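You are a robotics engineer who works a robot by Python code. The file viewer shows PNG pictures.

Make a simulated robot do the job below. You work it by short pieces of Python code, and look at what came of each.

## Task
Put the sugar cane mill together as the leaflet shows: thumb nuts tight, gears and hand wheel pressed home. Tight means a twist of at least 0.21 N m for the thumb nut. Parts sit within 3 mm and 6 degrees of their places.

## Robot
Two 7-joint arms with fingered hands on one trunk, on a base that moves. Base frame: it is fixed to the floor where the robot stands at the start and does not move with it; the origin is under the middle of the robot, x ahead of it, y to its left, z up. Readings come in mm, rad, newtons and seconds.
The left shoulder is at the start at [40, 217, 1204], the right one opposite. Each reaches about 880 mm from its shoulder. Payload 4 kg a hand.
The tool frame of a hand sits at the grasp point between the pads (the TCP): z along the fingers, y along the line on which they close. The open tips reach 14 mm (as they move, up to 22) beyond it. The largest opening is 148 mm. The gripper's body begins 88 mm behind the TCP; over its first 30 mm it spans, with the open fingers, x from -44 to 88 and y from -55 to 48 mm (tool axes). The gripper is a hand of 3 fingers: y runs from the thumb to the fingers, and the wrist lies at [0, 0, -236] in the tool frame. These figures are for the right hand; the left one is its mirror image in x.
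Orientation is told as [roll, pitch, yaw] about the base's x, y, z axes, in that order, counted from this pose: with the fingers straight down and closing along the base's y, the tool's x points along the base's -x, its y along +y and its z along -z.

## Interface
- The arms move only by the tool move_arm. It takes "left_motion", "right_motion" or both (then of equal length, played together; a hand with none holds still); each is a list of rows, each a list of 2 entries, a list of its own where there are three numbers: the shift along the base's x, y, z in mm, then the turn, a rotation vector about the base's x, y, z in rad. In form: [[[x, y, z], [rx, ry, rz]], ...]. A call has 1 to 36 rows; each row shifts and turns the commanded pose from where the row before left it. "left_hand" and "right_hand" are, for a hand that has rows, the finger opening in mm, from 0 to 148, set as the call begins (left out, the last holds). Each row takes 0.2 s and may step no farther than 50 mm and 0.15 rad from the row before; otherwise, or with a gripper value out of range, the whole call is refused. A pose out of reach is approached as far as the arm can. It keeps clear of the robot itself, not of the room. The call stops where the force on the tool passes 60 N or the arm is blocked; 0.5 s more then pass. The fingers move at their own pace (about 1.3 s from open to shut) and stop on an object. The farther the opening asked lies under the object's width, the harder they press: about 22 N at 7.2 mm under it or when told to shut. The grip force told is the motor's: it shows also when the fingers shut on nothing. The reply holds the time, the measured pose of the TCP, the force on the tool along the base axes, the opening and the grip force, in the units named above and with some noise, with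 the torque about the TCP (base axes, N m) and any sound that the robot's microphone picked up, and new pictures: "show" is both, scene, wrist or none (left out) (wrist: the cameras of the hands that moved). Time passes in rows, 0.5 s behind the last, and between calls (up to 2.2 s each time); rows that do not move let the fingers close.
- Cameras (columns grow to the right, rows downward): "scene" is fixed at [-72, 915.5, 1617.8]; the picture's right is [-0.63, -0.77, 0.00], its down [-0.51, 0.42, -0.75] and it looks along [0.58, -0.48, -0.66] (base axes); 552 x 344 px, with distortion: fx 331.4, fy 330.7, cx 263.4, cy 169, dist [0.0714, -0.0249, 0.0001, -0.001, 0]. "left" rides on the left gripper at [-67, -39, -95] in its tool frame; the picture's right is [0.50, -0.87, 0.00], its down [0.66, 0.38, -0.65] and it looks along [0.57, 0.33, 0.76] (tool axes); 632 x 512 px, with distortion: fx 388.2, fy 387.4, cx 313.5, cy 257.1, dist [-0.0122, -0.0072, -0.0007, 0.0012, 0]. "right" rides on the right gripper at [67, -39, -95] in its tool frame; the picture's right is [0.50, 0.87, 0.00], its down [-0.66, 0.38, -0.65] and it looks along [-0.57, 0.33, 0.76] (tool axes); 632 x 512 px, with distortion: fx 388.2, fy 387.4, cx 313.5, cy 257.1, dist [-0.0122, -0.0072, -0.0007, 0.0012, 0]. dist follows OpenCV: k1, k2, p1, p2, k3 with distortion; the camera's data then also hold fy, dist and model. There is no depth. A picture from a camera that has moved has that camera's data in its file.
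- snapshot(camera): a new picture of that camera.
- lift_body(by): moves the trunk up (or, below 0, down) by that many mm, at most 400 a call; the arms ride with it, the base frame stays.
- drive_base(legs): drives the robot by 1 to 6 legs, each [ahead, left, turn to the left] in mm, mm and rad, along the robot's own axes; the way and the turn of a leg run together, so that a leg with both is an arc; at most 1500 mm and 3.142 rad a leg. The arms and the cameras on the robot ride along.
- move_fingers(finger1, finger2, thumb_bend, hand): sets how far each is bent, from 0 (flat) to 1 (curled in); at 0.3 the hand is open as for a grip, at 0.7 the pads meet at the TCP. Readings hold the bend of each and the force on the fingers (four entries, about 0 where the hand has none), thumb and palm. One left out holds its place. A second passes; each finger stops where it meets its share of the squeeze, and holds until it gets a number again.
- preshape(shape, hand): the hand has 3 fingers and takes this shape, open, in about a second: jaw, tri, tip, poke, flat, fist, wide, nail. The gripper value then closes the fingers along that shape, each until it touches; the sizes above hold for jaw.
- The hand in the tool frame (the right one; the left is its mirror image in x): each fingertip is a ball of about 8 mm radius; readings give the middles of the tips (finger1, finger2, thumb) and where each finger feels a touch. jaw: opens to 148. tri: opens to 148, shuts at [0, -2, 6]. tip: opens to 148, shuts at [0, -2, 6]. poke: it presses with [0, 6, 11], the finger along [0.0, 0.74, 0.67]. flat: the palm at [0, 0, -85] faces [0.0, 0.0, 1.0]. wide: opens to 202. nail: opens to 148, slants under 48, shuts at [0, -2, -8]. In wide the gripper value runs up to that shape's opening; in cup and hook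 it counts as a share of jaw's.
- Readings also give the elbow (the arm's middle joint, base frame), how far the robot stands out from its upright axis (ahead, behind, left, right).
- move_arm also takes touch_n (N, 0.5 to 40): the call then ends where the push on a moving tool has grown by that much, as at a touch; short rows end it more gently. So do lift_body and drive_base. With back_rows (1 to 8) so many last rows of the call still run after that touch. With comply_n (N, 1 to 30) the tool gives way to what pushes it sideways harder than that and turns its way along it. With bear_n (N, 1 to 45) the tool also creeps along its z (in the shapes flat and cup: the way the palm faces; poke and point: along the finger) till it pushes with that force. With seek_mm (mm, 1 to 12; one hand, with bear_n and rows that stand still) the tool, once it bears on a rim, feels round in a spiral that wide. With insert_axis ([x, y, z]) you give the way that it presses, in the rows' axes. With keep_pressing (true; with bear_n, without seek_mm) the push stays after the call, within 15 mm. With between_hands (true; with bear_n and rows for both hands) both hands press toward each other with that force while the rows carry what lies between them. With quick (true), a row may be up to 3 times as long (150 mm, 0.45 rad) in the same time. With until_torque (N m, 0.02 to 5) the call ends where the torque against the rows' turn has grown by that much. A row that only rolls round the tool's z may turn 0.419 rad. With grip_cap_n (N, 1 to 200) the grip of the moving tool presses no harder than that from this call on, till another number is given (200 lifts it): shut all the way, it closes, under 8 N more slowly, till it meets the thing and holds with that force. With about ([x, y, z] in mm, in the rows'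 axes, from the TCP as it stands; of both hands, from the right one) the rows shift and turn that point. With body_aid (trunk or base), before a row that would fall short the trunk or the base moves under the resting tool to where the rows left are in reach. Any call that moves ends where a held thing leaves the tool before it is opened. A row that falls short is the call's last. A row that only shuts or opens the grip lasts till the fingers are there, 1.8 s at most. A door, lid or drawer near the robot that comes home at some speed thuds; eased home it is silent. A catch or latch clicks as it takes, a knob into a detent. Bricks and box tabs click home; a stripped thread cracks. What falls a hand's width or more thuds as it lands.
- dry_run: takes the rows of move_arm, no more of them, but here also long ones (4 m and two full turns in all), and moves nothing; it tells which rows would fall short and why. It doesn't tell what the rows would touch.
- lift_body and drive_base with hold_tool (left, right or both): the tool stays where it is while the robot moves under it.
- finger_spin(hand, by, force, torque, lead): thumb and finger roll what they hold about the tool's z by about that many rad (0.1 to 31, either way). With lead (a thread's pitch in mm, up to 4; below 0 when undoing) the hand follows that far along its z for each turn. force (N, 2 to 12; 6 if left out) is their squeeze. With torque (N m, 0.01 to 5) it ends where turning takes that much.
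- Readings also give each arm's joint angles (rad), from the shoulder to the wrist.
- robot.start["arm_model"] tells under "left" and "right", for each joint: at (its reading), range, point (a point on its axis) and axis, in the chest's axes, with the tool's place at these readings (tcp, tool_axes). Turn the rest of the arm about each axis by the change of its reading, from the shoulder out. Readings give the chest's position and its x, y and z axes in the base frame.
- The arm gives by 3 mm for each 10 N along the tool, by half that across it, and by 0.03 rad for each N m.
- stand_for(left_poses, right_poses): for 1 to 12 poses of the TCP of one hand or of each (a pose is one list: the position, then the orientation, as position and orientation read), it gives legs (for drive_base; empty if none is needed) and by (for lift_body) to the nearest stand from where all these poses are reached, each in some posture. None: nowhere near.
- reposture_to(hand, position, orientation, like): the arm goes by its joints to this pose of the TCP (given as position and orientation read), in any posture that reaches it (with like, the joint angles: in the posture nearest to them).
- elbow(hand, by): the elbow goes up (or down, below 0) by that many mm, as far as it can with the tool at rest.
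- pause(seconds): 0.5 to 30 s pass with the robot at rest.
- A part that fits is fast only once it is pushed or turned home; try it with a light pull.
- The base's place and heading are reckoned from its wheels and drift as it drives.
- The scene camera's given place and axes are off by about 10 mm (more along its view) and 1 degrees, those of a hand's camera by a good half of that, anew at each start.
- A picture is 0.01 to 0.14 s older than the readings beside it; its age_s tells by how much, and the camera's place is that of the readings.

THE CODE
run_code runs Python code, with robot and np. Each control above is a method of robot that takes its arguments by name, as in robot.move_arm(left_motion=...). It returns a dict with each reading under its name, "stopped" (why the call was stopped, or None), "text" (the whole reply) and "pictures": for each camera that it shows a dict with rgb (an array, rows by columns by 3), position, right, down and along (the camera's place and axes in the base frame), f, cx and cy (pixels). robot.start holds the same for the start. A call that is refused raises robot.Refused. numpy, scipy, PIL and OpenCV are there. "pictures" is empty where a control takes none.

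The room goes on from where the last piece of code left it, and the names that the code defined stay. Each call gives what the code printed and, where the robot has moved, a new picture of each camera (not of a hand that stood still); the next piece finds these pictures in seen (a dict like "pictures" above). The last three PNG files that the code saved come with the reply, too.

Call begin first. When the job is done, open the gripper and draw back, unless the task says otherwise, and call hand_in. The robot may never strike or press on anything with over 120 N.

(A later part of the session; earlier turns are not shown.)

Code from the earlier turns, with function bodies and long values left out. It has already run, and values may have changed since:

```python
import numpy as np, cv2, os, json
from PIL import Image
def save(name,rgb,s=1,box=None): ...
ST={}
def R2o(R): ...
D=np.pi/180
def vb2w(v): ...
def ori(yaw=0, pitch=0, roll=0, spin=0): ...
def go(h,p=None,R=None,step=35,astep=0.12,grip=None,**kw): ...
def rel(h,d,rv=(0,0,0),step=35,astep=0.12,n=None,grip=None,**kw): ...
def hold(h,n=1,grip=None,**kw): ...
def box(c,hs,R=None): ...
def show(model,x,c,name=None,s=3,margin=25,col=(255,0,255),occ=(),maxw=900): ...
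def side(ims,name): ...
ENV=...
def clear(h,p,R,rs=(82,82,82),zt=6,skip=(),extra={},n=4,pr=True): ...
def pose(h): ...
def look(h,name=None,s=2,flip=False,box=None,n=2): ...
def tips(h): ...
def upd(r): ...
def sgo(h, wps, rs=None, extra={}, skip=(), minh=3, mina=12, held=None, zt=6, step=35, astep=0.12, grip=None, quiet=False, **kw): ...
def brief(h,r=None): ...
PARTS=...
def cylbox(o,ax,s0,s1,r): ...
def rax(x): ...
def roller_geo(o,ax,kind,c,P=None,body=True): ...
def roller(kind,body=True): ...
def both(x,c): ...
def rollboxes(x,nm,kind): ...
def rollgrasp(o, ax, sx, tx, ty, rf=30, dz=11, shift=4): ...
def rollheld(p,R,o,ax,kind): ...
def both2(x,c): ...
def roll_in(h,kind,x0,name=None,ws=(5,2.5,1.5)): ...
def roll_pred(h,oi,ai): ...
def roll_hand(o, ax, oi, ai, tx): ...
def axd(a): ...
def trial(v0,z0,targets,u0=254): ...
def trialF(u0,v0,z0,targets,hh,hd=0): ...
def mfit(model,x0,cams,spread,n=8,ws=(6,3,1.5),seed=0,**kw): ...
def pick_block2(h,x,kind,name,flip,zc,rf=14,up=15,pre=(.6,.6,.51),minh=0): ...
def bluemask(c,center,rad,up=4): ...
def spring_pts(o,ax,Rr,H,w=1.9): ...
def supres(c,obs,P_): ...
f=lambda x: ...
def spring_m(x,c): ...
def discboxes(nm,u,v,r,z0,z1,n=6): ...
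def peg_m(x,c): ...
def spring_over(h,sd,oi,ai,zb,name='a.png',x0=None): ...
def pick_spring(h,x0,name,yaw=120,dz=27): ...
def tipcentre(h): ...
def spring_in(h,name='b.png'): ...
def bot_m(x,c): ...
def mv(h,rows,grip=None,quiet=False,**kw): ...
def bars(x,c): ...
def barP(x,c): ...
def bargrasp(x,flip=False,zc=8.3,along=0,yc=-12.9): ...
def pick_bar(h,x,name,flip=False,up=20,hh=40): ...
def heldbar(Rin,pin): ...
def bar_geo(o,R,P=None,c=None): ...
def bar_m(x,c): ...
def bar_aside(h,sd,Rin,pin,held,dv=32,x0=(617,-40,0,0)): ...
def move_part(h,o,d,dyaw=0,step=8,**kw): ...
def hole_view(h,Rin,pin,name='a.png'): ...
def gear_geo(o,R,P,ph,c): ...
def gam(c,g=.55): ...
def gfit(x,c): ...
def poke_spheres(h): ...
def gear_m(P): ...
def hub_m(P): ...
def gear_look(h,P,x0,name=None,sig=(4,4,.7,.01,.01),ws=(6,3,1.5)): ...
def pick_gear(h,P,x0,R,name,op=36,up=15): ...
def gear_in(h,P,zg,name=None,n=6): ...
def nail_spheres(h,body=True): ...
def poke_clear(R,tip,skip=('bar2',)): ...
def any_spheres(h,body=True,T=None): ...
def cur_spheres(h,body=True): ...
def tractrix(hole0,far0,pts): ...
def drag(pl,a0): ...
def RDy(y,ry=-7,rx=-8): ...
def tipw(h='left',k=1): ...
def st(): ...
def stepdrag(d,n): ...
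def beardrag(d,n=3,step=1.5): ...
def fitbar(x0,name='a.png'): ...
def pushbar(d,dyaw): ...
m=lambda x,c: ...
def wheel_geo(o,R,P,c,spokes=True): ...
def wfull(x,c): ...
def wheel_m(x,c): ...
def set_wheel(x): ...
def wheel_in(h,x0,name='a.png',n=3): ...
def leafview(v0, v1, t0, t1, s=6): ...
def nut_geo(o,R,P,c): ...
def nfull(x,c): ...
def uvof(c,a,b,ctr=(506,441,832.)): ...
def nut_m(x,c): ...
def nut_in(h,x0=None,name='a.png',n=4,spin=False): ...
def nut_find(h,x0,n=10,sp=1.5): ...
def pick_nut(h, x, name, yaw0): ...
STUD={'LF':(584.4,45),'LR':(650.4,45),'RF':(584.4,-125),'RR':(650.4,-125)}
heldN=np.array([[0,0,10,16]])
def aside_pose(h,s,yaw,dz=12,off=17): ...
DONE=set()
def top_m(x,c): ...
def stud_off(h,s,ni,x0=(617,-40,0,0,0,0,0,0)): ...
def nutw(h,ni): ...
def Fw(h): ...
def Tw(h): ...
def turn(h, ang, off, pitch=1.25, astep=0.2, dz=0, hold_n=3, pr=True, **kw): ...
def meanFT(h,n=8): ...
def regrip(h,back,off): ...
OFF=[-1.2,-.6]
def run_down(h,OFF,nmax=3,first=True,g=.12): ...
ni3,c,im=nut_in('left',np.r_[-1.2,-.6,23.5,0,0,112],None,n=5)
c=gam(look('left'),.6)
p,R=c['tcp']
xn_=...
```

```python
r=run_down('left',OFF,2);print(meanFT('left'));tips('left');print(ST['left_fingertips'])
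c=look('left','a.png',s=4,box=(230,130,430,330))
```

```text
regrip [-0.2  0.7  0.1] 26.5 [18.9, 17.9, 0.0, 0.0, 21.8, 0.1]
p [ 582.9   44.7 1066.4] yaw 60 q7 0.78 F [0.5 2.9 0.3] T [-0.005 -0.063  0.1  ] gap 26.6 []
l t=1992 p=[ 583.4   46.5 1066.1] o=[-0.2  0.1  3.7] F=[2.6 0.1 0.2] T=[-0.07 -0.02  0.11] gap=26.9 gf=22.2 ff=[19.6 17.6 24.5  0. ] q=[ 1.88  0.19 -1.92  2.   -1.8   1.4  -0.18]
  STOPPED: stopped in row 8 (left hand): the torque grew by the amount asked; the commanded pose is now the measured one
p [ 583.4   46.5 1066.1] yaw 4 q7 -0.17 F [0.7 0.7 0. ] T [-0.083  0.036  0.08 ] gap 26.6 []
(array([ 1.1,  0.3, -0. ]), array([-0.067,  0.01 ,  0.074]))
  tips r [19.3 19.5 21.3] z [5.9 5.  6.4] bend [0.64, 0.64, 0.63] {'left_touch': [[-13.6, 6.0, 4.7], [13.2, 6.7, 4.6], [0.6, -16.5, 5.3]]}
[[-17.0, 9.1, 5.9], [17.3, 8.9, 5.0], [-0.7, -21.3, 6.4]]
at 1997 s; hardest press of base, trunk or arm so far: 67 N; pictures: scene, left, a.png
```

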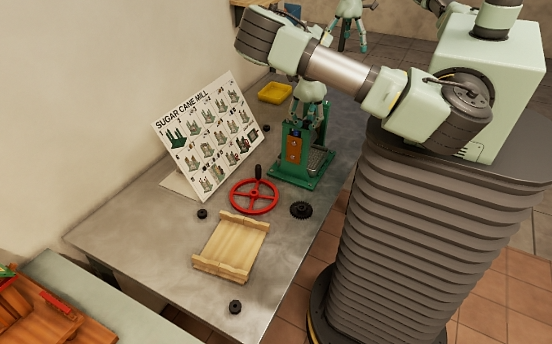

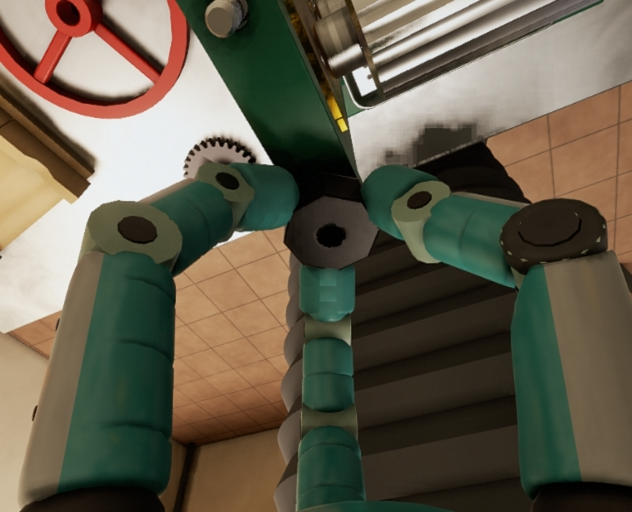

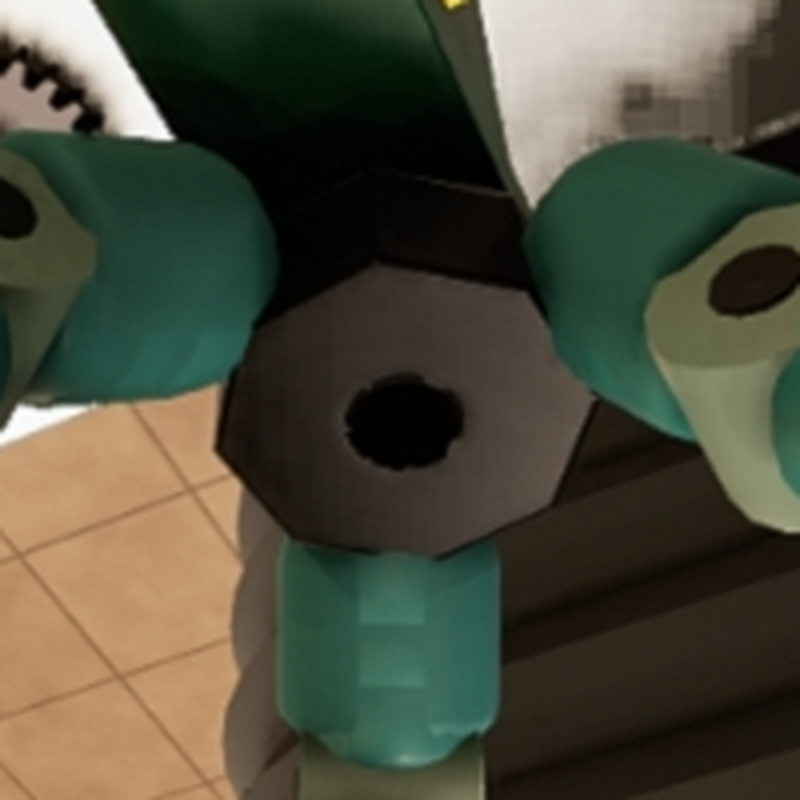

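```python
def tz(h,n=6):
    T=[]
    for i in range(n): upd(robot.snapshot(camera='scene')) if False else upd(robot.pause(seconds=.5));T.append(Tw(h)[2])
    return np.array(T)
def tighten(h,OFF,target=.29,step=10,nmax=10):
    for i in range(nmax):
        r=turn(h,step*D,OFF,astep=.045,hold_n=0,pr=False,until_torque=.3);t0=Tw(h)[2];T=tz(h,5)
        print('yaw %.0f q7 %.2f'%(R2o(pose(h)[1])[2]/D,ST[h+'_joint angles'][6]),'first %.2f mean %.3f'%(t0,T.mean()),T.round(2),'F',Fw(h).round(1),'gap',ST[h+'_finger_gap'],[l for l in r['text'].split('\n') if any(k in l for k in('sound','heard','click','crack'))])
        if T.mean()>target or r['stopped'] or ST[h+'_joint angles'][6]<-2.7: break
    return T.mean()
tighten('left',OFF,nmax=8)
c=look('left');save('a.png',gam(c,.6)['rgb'],4,(230,130,430,330))
```

```text
yaw -5 q7 -0.34 first 0.24 mean 0.272 [0.27 0.31 0.26 0.25 0.27] F [2.4 2.  0.2] gap 27.0 []
yaw -15 q7 -0.52 first 0.31 mean 0.300 [0.28 0.31 0.29 0.32 0.3 ] F [ 2.1 -0.2  0.9] gap 27.1 []
at 2005 s; hardest press of base, trunk or arm so far: 67 N; pictures: scene, left, a.png
```

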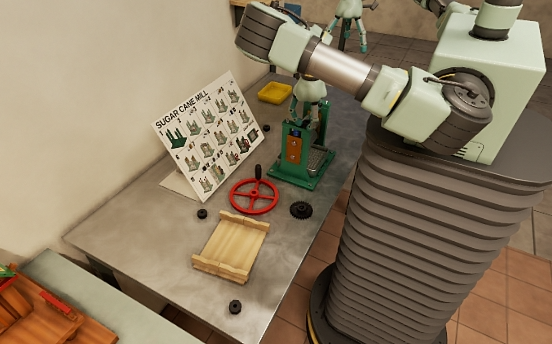

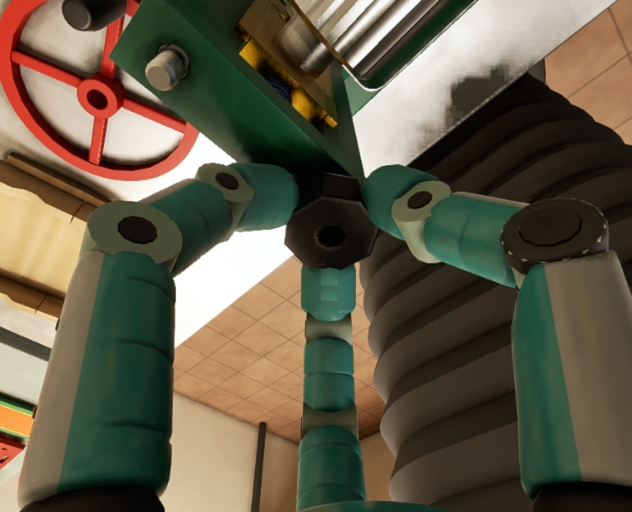

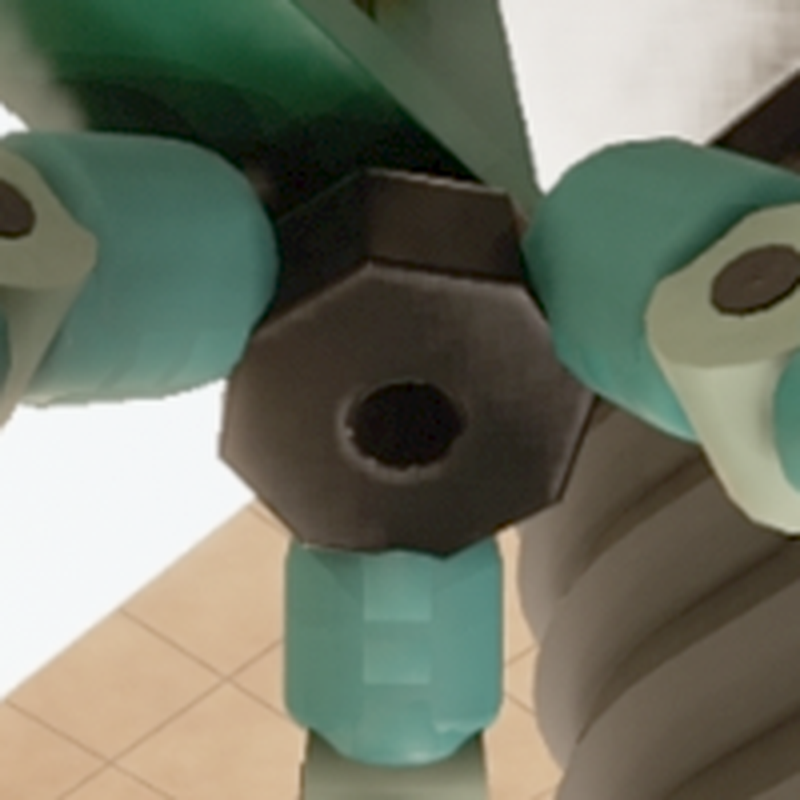

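```python
def leave_nut(h,s,OFF):
    turn(h,-2*D,OFF,pitch=0,hold_n=0,pr=False);hold(h,1,42,quiet=True);hold(h,2,quiet=True);print('zero',tz(h,6).mean().round(3))
    c=gam(look(h),.6);x=mfit(nut_m,np.r_[STUD[s],1046.3,0,0,R2o(c['tcp'][1])[2]/D+113-180],[c],[.6,.6,.5,0,0,8],n=6,ws=(5,3,1.5),sig=[1.5,1.5,2,.01,.01,12],spacing=1,thr=2);show(nut_m,x,c,'a.png',s=5,maxw=600)
    rel(h,[0,0,45],step=6,touch_n=5,quiet=True);DONE.add(s);ENV['nut'+s]=box([*STUD[s],1057],[14.5,14.5,11]);return x
NUTX={};NUTX['LF']=leave_nut('left','LF',OFF);brief('left')
```

```text
zero -0.005
  327 [ 584.28   45.23 1045.49    0.      0.    -77.62] [(229, 0.45)]
  327 [ 584.26   45.3  1045.38    0.      0.    -77.77] [(229, 0.45)]
  323 [ 584.29   45.21 1045.54    0.      0.    -77.58] [(229, 0.46)]
l t=2012 p=[ 584.2   46.5 1111.3] o=[ -0.3  -0.1 -13.8] F=[-0.7 -0.  -0.4] T=[0.   0.01 0.  ] gap=42.3 gf=0.0 ff=[0.  0.  0.1 0.1] q=[ 1.98  0.2  -1.88  1.99 -1.7   1.44 -0.55]
at 2013 s; hardest press of base, trunk or arm so far: 67 N; pictures: scene, left, a.png
```

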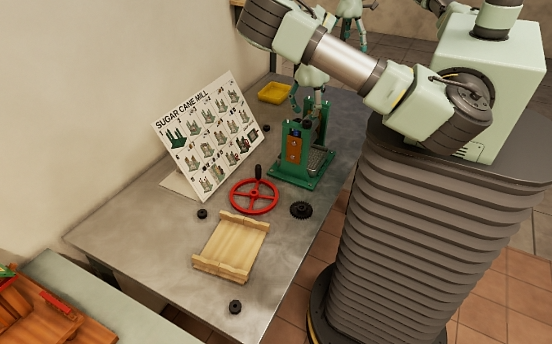

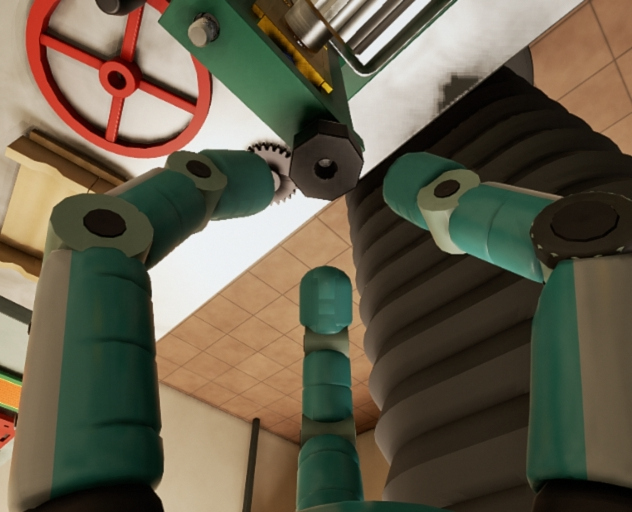

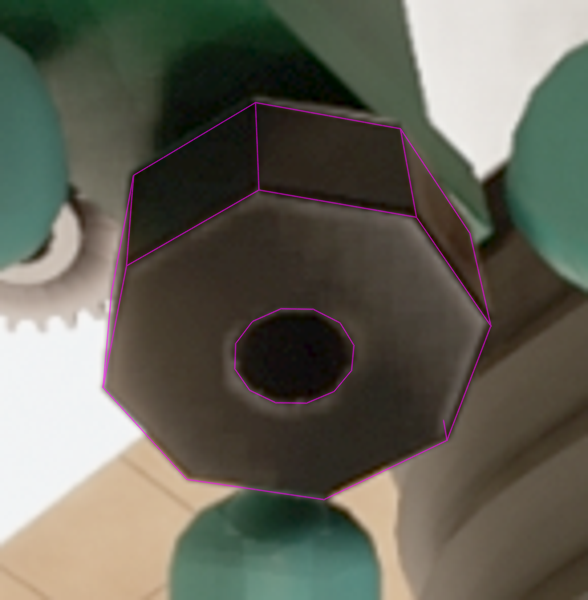

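```python
sgo('right',[([560,-420,1180],ori(10))],step=25,quiet=True)
sgo('left',[([570,120,1130],ori(40)),([560,330,1100],ori(110)),([545,530,950],ori(130)),([540,545,900],ori(130))],extra=PARTS,step=25);hold('left',2,quiet=True)
x,im=nut_find('left',[537,552,821,0,0,0],n=14,sp=2);Image.fromarray(im).save('b.png')
ni=pick_nut('left',x,'nut3',130)
```

```text
l t=2022 p=[539.7 545.4 899.9] o=[  0.2   0.2 130.2] F=[ 0.4  0.5 -0.1] T=[0.02 0.01 0.02] gap=42.3 gf=0.0 ff=[0.  0.1 0.  0. ] q=[ 1.68  1.43 -2.26  1.86 -2.05  1.19  0.84]
  415 [537.69 552.08 820.74   0.     0.     1.01] [(228, 0.3)]
  402 [537.73 552.12 820.79   0.     0.     1.02] [(229, 0.32)]
  400 [537.71 552.08 820.75   0.     0.     0.67] [(228, 0.32)]
  373 [536.72 553.52 820.53   0.     0.     0.21] [(231, 0.37)]
  373 [536.72 553.52 820.54   0.     0.     0.21] [(231, 0.37)]
  373 [536.71 553.5  820.51   0.     0.     0.17] [(231, 0.37)]
l t=2032 p=[536.3 553.2 866.1] o=[  0.1  -0.1 113.5] F=[-0.2 -0.1  0. ] T=[-0.   -0.03  0.  ] gap=27.6 gf=15.4 ff=[13.2 12.8 15.9  0. ] q=[ 1.49  1.39 -2.16  1.79 -2.05  1.08  0.58]
  tips r [20.1 20.4 21.4] z [4.9 4.2 4.4] bend [0.64, 0.64, 0.63] {'left_touch': [[-13.7, 5.6, 5.1], [13.4, 5.7, 5.2], [-0.1, -16.2, 5.3]]}
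  280 [-0.87 -1.06 20.06  0.68  0.14 66.88] [(137, 0.24)]
  276 [-0.91 -1.04 20.02  0.54  0.23 66.85] [(138, 0.25)]
  274 [-0.89 -0.99 20.05  0.42  0.22 66.82] [(137, 0.25)]
at 2032 s; hardest press of base, trunk or arm so far: 67 N; pictures: scene, right, left, b.png, a.png
```

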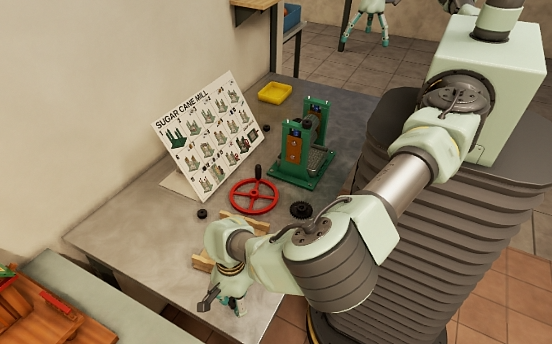

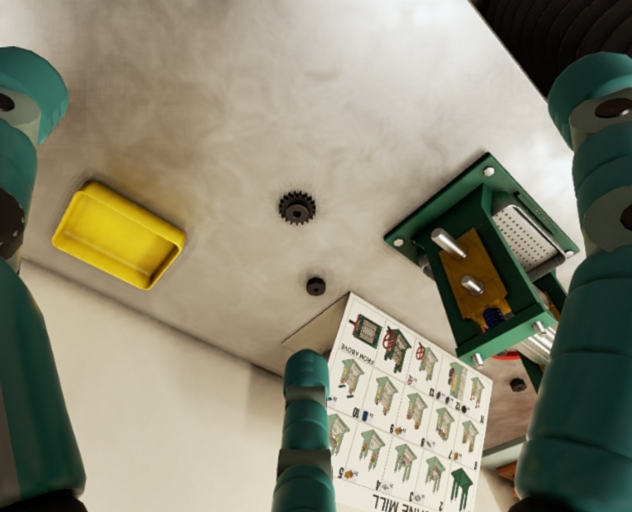

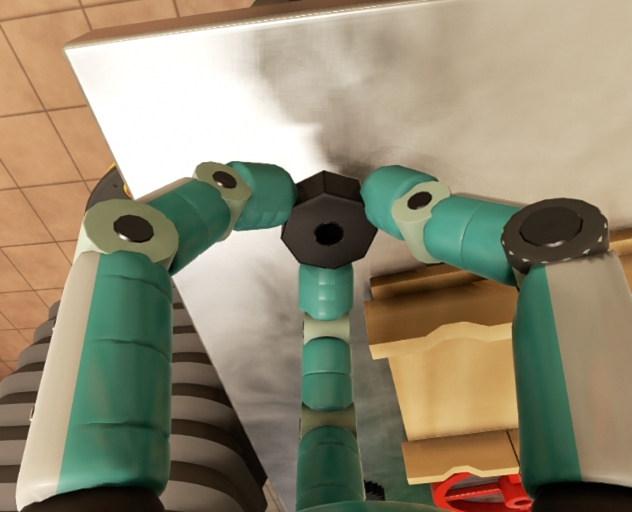

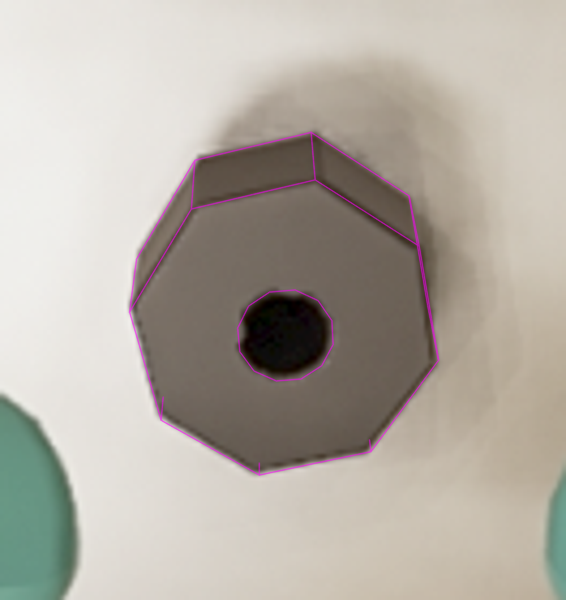

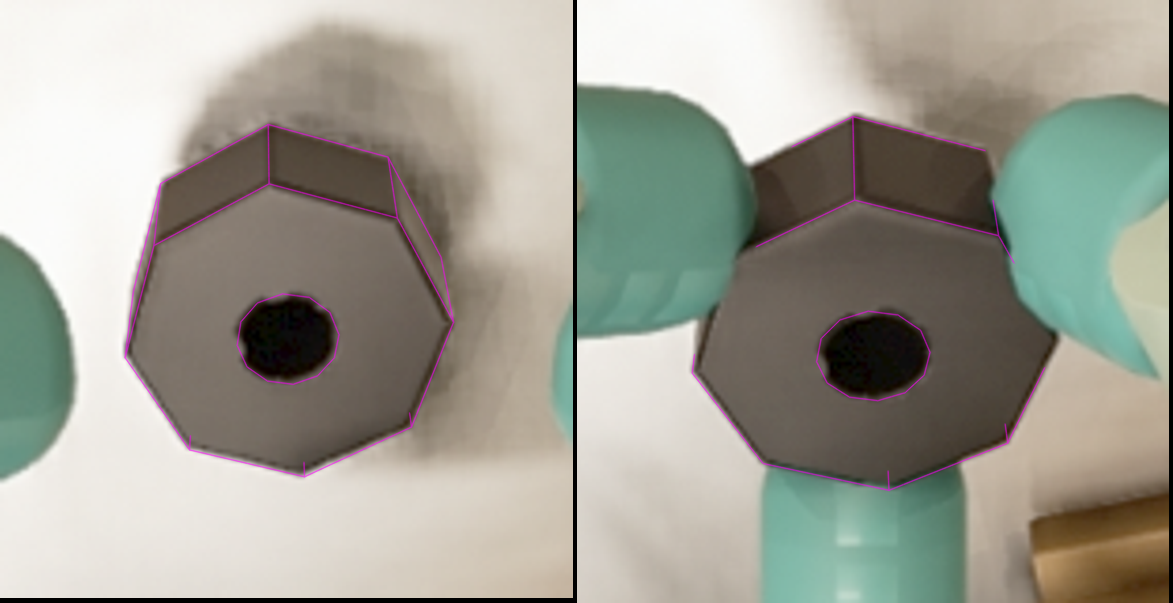

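```python
pa,Ra=aside_pose('left','RF',135)
wps=[([540,530,960],ori(115)),([570,300,1125],ori(130)),([590,40,1135],ori(135)),(pa+[0,0,30],Ra),(pa,Ra)]
sgo('left',wps,extra=PARTS,held=heldN,step=20);hold('left',3,quiet=True)
ni,ps,xt=stud_off('left','RF',ni)
```

```text
l t=2044 p=[ 589.  -142.2 1092.5] o=[ -0.3  -0.1 135.1] F=[ 0.4  0.7 -0.7] T=[ 0.03 -0.01  0.01] gap=27.5 gf=15.3 ff=[11.9 13.9 18.8  0.1] q=[ 1.72 -0.28 -1.65  1.39 -1.98  1.79  1.89]
  335 [-1.18 -1.96 19.81  1.89  0.6  67.7 ] [(134, 0.15)]
  321 [-1.08 -2.   19.86  2.06  0.29 67.79] [(135, 0.17)]
  311 [-1.23 -1.85 19.83  1.47  0.87 67.69] [(137, 0.19)]
  363 [617.4  -39.7    0.79   0.16  -0.    -0.    -0.14  -1.18] [(229, 0.38)]
  363 [617.4  -39.71   0.79   0.16  -0.     0.    -0.14  -1.18] [(229, 0.38)]
  362 [617.4  -39.7    0.8    0.16   0.     0.    -0.14  -1.18] [(232, 0.39)]
stud [ 584.64 -124.8  1060.79] nut [ 589.48 -140.04 1072.46] tilt [-1.  -1.9]
at 2044 s; hardest press of base, trunk or arm so far: 67 N; pictures: scene, left, a.png
```

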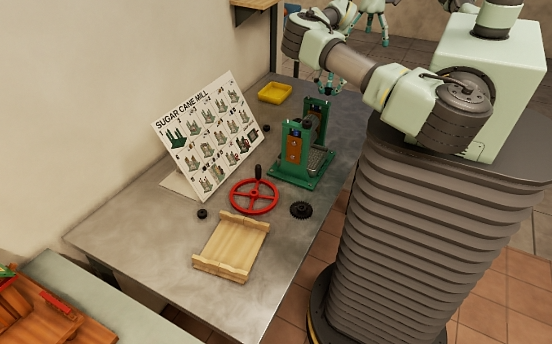

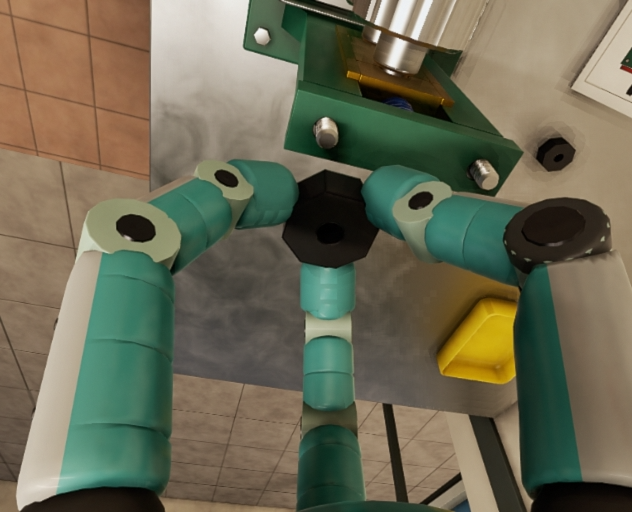

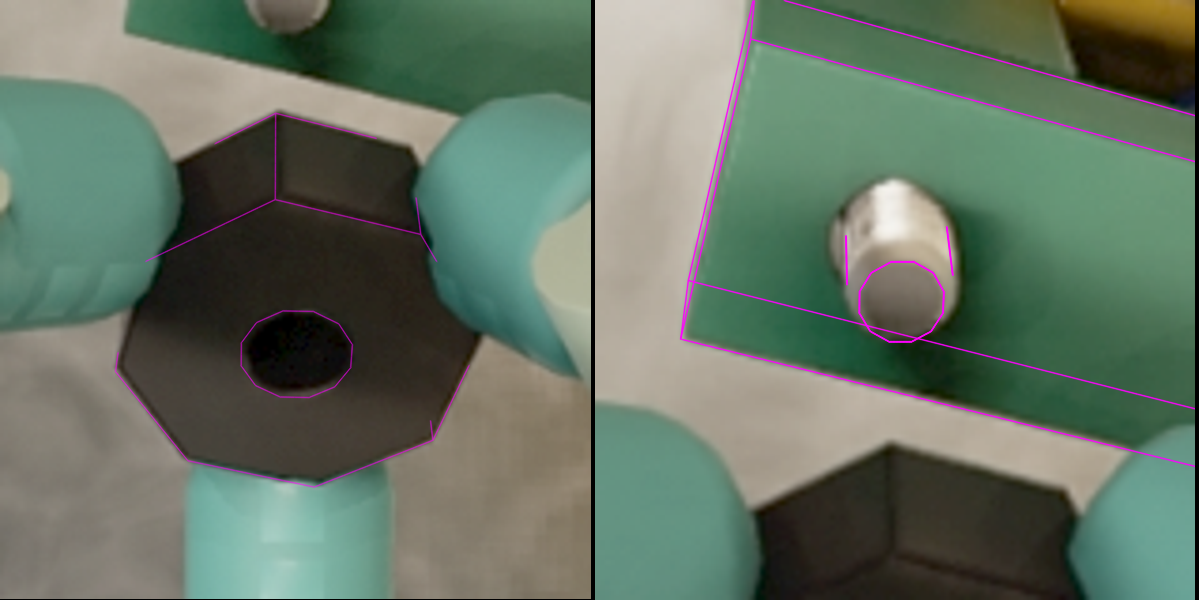

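```python
def mF(h): 
    hold(h,4,quiet=True);return vb2w(ST[h+'_mean force'])
def seat_nut(h,ni,ps):
    d=ps-nutw(h,ni);rel(h,[d[0],d[1],0],step=4,quiet=True);rel(h,[0,0,ps[2]+2.5-nutw(h,ni)[2]],step=2,touch_n=4,quiet=True)
    r=rel(h,[0,0,-13],step=.5,touch_n=3.5,quiet=True)
    for i in range(8):
        F=mF(h);dep=ps[2]-nutw(h,ni)[2];print('depth %.1f'%dep,F.round(1))
        if F[2]>2 or dep>11.5: break
        rel(h,np.r_[np.clip(F[:2]*.15,-.5,.5),-.7],n=1,quiet=True)
    return dep
dep=seat_nut('left',ni,ps);OFF=[-1.1,-1.2]
```

```text
l t=2052 p=[ 583.8 -127.4 1072.2] o=[ -0.3  -0.2 135.1] F=[-0.9  3.2 -0.5] T=[ 0.02 -0.05  0.01] gap=27.4 gf=22.1 ff=[17.1 17.  25.2  0.1] q=[ 1.68 -0.24 -1.67  1.47 -2.    1.76  1.94]
  STOPPED: stopped in row 24 (left hand): the force on the tool changed by as much as was asked; the commanded pose now l
depth 8.4 [-0.5  3.8 -1. ]
depth 9.1 [0.9 1.3 0.7]
depth 9.8 [-1.4  1.3  0.8]
depth 10.5 [-0.3  0.9  2.7]
at 2058 s; hardest press of base, trunk or arm so far: 67 N; pictures: scene, left
```

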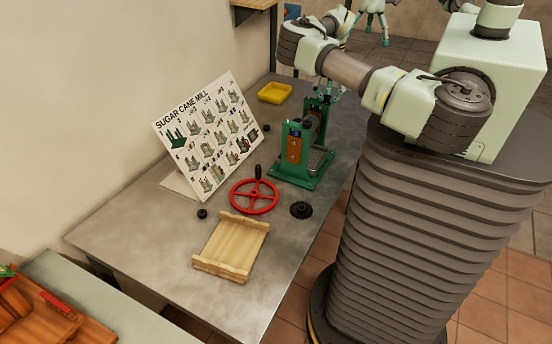

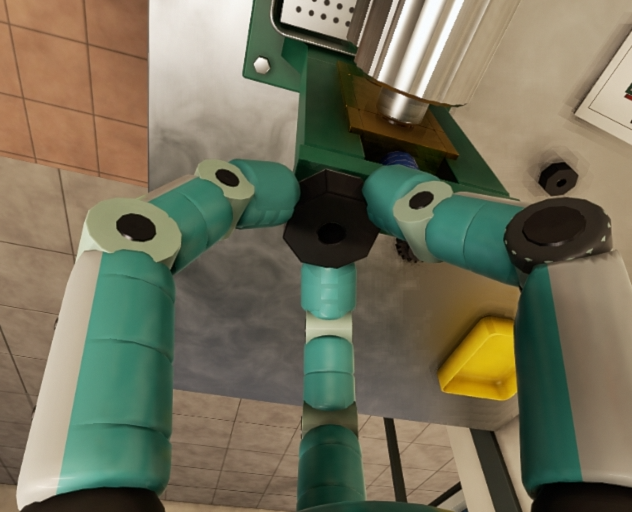

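```python
def run_nut(h,OFF,nmax=7,g=.12,zmin=1066.3):
    p0,R0_=pose(h);z0=p0[2]+.5
    for k in range(nmax):
        if k:
            hold(h,1,40,quiet=True);hold(h,1,quiet=True);turn(h,-1.5*np.pi,OFF,pitch=0,astep=.4,hold_n=1,pr=False)
            go(h,np.r_[p0[:2],max(zmin,z0-.94*k-.5)],R0_,step=3,quiet=True);hold(h,1,0,quiet=True);hold(h,3,quiet=True)
            print('regrip',k,Fw(h).round(1),ST[h+'_finger_gap'],ST[h+'_grip_force'])
        for i in range(3):
            r=turn(h,np.pi/2,OFF,until_torque=g,astep=.15,hold_n=2,pr=(i==2))
            if r['stopped'] or (Tw(h)[2]>g and tz(h,3).mean()>g*.8): print('guard after %.2f turns'%(k*.75+(i+.5)*.25));return r
    return r
r=run_nut('left',OFF);brief('left')
c=look('left');save('a.png',gam(c,.6)['rgb'],4,(230,130,430,330))
```

```text
p [ 585.7 -125.  1070.3] yaw -135 q7 -2.71 F [ 2.2 -0.7  1.7] T [ 0.001 -0.022  0.03 ] gap 28.0 []
regrip 1 [1.2 1.2 0. ] 25.0 21.6
p [ 585.6 -125.1 1067.2] yaw -135 q7 -2.71 F [ 2.  -2.5  0.1] T [0.021 0.024 0.02 ] gap 25.6 []
regrip 2 [-0.3 -0.6 -1.3] 26.6 21.6
p [ 585.4 -125.5 1067.3] yaw -135 q7 -2.70 F [ 3.  -2.5 -4.1] T [-0.084 -0.018  0.06 ] gap 26.2 []
regrip 3 [ 0.6 -1.1 -0.2] 26.7 15.6
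p [ 585.3 -125.1 1067.3] yaw -135 q7 -2.70 F [ 2.2 -2.6  0.2] T [-0.02  -0.046  0.06 ] gap 26.0 []
regrip 4 [-1.6 -0.3  0.7] 27.2 15.2
p [ 586.  -124.9 1065.5] yaw -135 q7 -2.71 F [ 2.5 -2.6  0.3] T [-0.043 -0.025  0.06 ] gap 26.1 []
regrip 5 [ 1.   0.8 -0.2] 27.7 21.5
l t=2155 p=[ 583.5 -124.6 1066.4] o=[ -0.2   0.2 -11.6] F=[ 2.2  0.3 -0.6] T=[-0.02 -0.02  0.09] gap=28.1 gf=21.9 ff=[18.4 18.6 23.6  0. ] q=[ 1.84 -0.26 -1.87  1.49 -1.69  1.46 -0.54]
  STOPPED: stopped in row 8 (left hand): the torque grew by the amount asked; the commanded pose is now the measured one
guard after 4.12 turns
l t=2156 p=[ 583.5 -124.6 1066.4] o=[ -0.2   0.4 -11.4] F=[ 0.7  1.1 -0.6] T=[-0.04  0.02  0.09] gap=28.1 gf=21.7 ff=[18.3 18.6 23.5  0. ] q=[ 1.84 -0.26 -1.87  1.49 -1.69  1.46 -0.54]
at 2156 s; hardest press of base, trunk or arm so far: 67 N; pictures: scene, left, a.png
```

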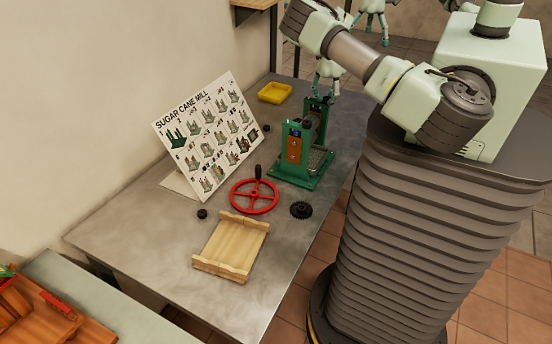

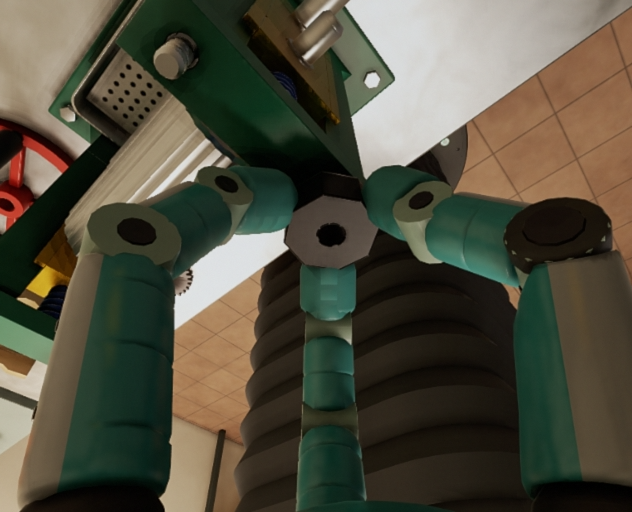

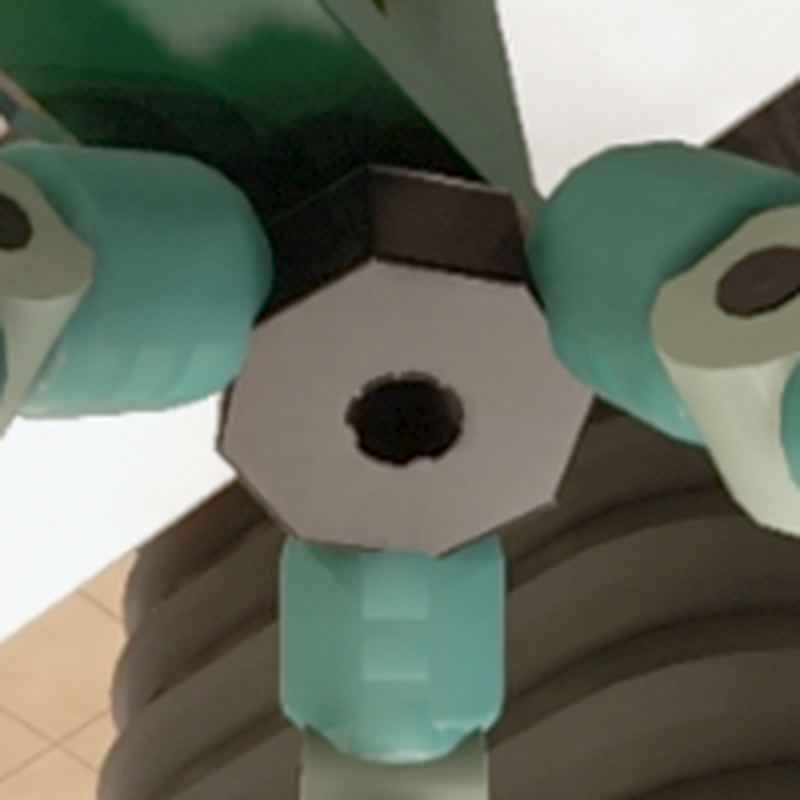

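```python
T=tighten('left',OFF,nmax=5)
if T>.27: NUTX['RF']=leave_nut('left','RF',OFF);brief('left')
```

```text
yaw -21 q7 -0.71 first 0.23 mean 0.248 [0.25 0.24 0.24 0.24 0.27] F [ 1.9  0.2 -0.5] gap 27.5 []
yaw -31 q7 -0.88 first 0.31 mean 0.306 [0.31 0.31 0.3  0.31 0.3 ] F [2.3 0.8 2.1] gap 27.5 []
zero 0.003
  323 [ 584.65 -125.01 1046.05    0.      0.    -94.07] [(229, 0.46)]
  317 [ 584.64 -125.05 1046.11    0.      0.    -93.92] [(228, 0.47)]
  315 [ 584.62 -125.02 1046.05    0.      0.    -93.92] [(227, 0.47)]
l t=2171 p=[ 584.9 -123.7 1111.6] o=[ -0.    0.1 -29.6] F=[ 0.6 -0.4  0.6] T=[0.03 0.02 0.01] gap=43.9 gf=0.2 ff=[0.1 0.1 0.1 0. ] q=[ 1.93 -0.25 -1.82  1.48 -1.62  1.52 -0.91]
at 2171 s; hardest press of base, trunk or arm so far: 67 N; pictures: scene, left, a.png
```

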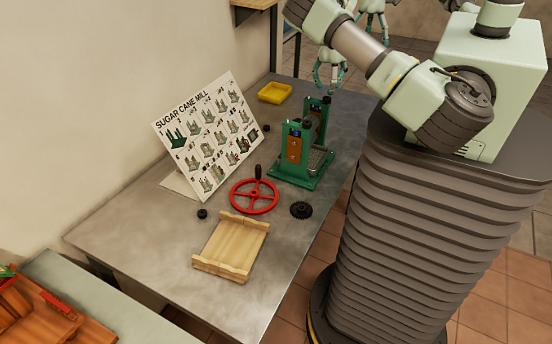

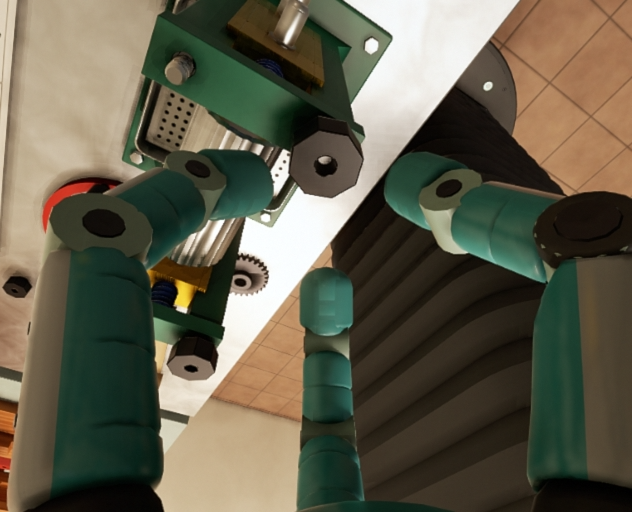

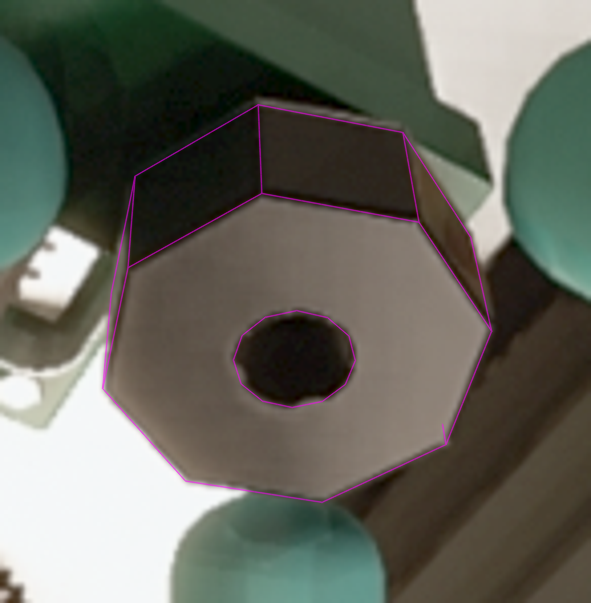

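```python
sgo('left',[([600,0,1140],ori(20)),([700,300,1100],ori(110)),([775,350,960],ori(135)),([785,350,900],ori(135))],extra=PARTS,step=25);hold('left',2,quiet=True)
x,im=nut_find('left',[790.5,349,821,0,0,0],n=14,sp=2);Image.fromarray(im).save('b.png')
ni=pick_nut('left',x,'nut1',135)
```

```text
l t=2179 p=[784.9 349.8 899.7] o=[ -0.5  -0.2 134.9] F=[ 0.   0.1 -0.6] T=[ 0.03  0.01 -0.03] gap=43.9 gf=0.0 ff=[0.1 0.1 0.  0.1] q=[ 1.48  0.6  -2.    1.17 -1.82  1.3   0.98]
  409 [790.22 349.36 821.77   0.     0.     9.43] [(233, 0.32)]
  404 [790.27 349.44 821.78   0.     0.    10.05] [(226, 0.31)]
  398 [790.23 349.39 821.76   0.     0.     9.65] [(231, 0.33)]
  391 [789.72 348.96 821.46   0.     0.     8.82] [(227, 0.33)]
  386 [789.71 348.96 821.47   0.     0.     8.82] [(228, 0.34)]
  386 [789.72 348.96 821.46   0.     0.     8.81] [(228, 0.34)]
l t=2190 p=[790.3 349.  866.8] o=[  0.1   0.1 121.9] F=[-0.5  0.6 -0.7] T=[ 0.01 -0.05 -0.02] gap=29.1 gf=22.2 ff=[16.7 17.8 21.2  0. ] q=[ 1.41  0.56 -1.99  1.06 -1.78  1.25  0.7 ]
  tips r [19.6 20.2 20.4] z [4.9 5.3 4.5] bend [0.65, 0.64, 0.62] {'left_touch': [[-13.3, 5.8, 5.3], [13.8, 6.1, 5.2], [0.2, -16.6, 4.4]]}
  256 [ 0.29 -1.46 20.13  0.31  0.1  68.18] [(133, 0.27)]
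  249 [ 0.38 -1.4  20.24  0.22  0.01 68.15] [(132, 0.28)]
  244 [ 0.35 -1.44 20.21  0.31  0.03 68.17] [(132, 0.29)]
at 2190 s; hardest press of base, trunk or arm so far: 67 N; pictures: scene, left, b.png, a.png
```

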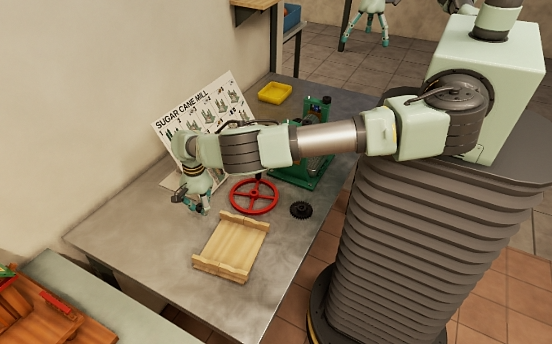

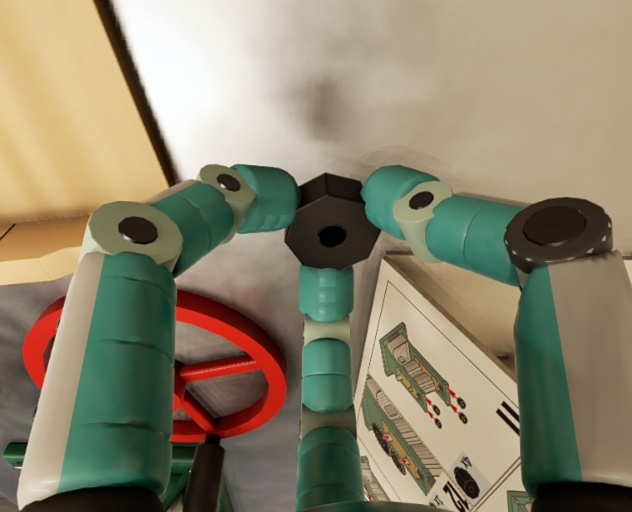

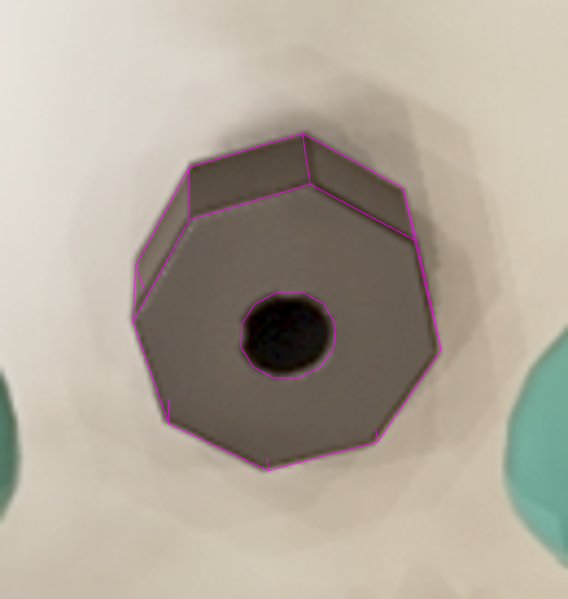

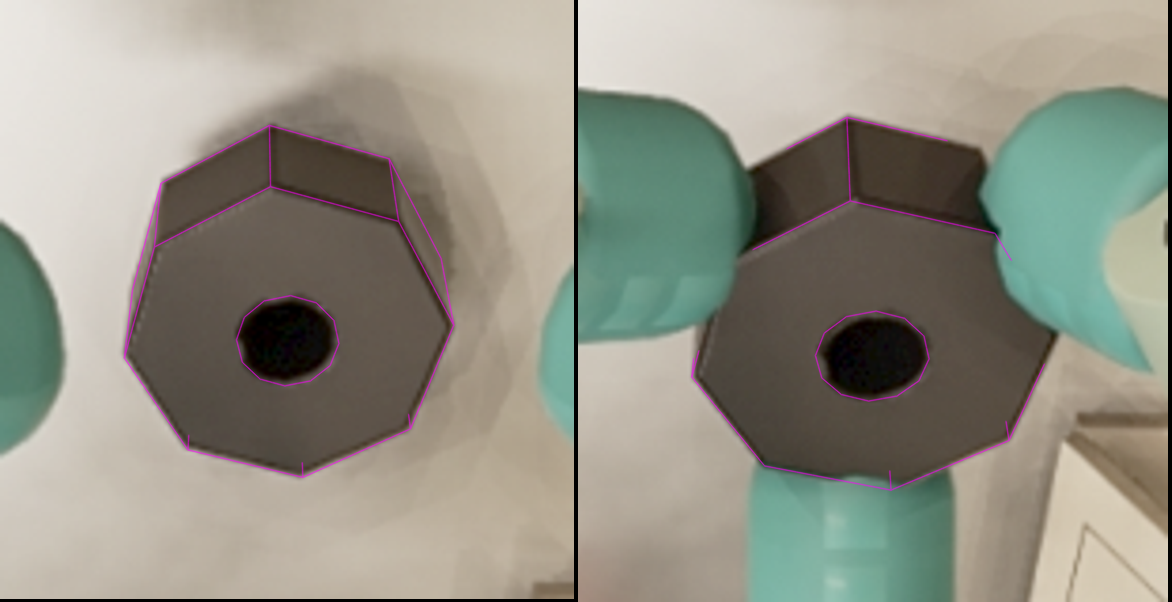

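```python
pa,Ra=aside_pose('left','LR',150)
wps=[([765,350,960],ori(125)),([700,260,1125],ori(140)),(pa+[0,0,35],Ra),(pa,Ra)]
sgo('left',wps,extra=PARTS,held=heldN,step=20);hold('left',3,quiet=True)
ni,ps,xt=stud_off('left','LR',ni)
```

```text
l t=2197 p=[ 659.1   30.4 1093. ] o=[  0.   0. 150.] F=[-0.3 -1.3 -0.7] T=[0.01 0.04 0.04] gap=29.1 gf=22.2 ff=[15.5 18.  23.8  0.1] q=[ 1.83  0.17 -1.81  1.68 -1.82  1.61  2.02]
  272 [ 0.15 -1.5  20.26 -0.39  1.41 66.95] [(136, 0.25)]
  267 [ 0.11 -1.5  20.22 -0.41  1.45 66.95] [(136, 0.26)]
  262 [ 0.12 -1.43 20.25 -0.64  1.52 66.9 ] [(136, 0.27)]
  395 [617.94 -41.66  -0.21   0.23   0.13  -0.83  -0.41  -0.12] [(221, 0.31)]
  326 [617.82 -40.72   0.55   0.13  -0.06   1.08  -0.39  -0.04] [(186, 0.32)]
  315 [617.76 -40.68   0.62   0.15  -0.01   1.07  -0.39  -0.03] [(186, 0.34)]
stud [ 650.6    43.47 1059.79] nut [ 660.14   31.88 1072.96] tilt [ 1.4 -0.4]
at 2197 s; hardest press of base, trunk or arm so far: 67 N; pictures: scene, left, a.png
```

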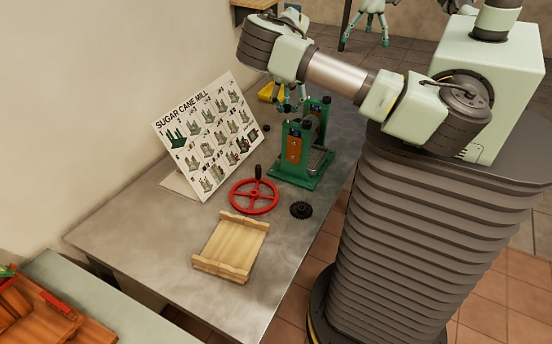

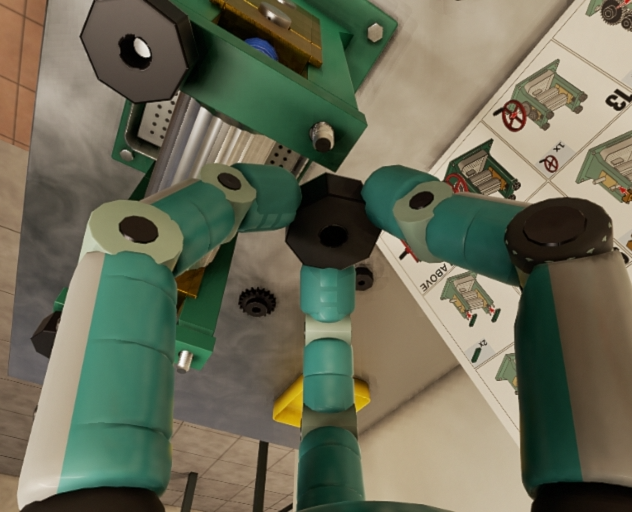

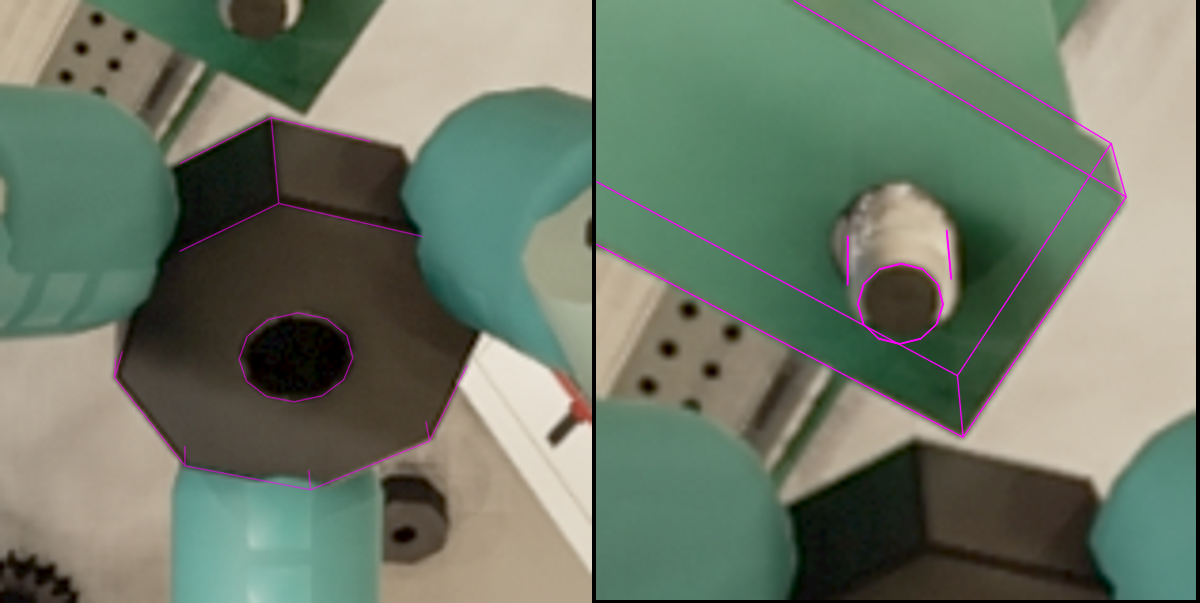

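```python
cl=min(clear('left',np.array([650.4,45,1066.]),ori(y),rs=(29,29,29),skip=('stud','barL','post'),pr=False) for y in range(0,360,15));print('clear',cl)
dep=seat_nut('left',ni,ps);OFF=[-.6,-1.2]
if cl>4 and 8<dep<11.6:
    r=run_nut('left',OFF);brief('left')
c=look('left');save('a.png',gam(c,.6)['rgb'],4,(230,130,430,330))
```

```text
clear 0.1
l t=2206 p=[ 649.7   43.  1071.8] o=[ -0.1  -0.1 150. ] F=[-2.   0.3  2.3] T=[ 0.   -0.02 -0.02] gap=28.9 gf=22.2 ff=[15.8 18.3 25.6  0.1] q=[ 1.8   0.2  -1.83  1.74 -1.86  1.58  2.07]
  STOPPED: stopped in row 26 (left hand): the force on the tool changed by as much as was asked; the commanded pose now l
depth 8.2 [-2.4  1.   1.4]
depth 8.9 [0.  0.9 3.2]
at 2208 s; hardest press of base, trunk or arm so far: 67 N; pictures: scene, left, a.png
```

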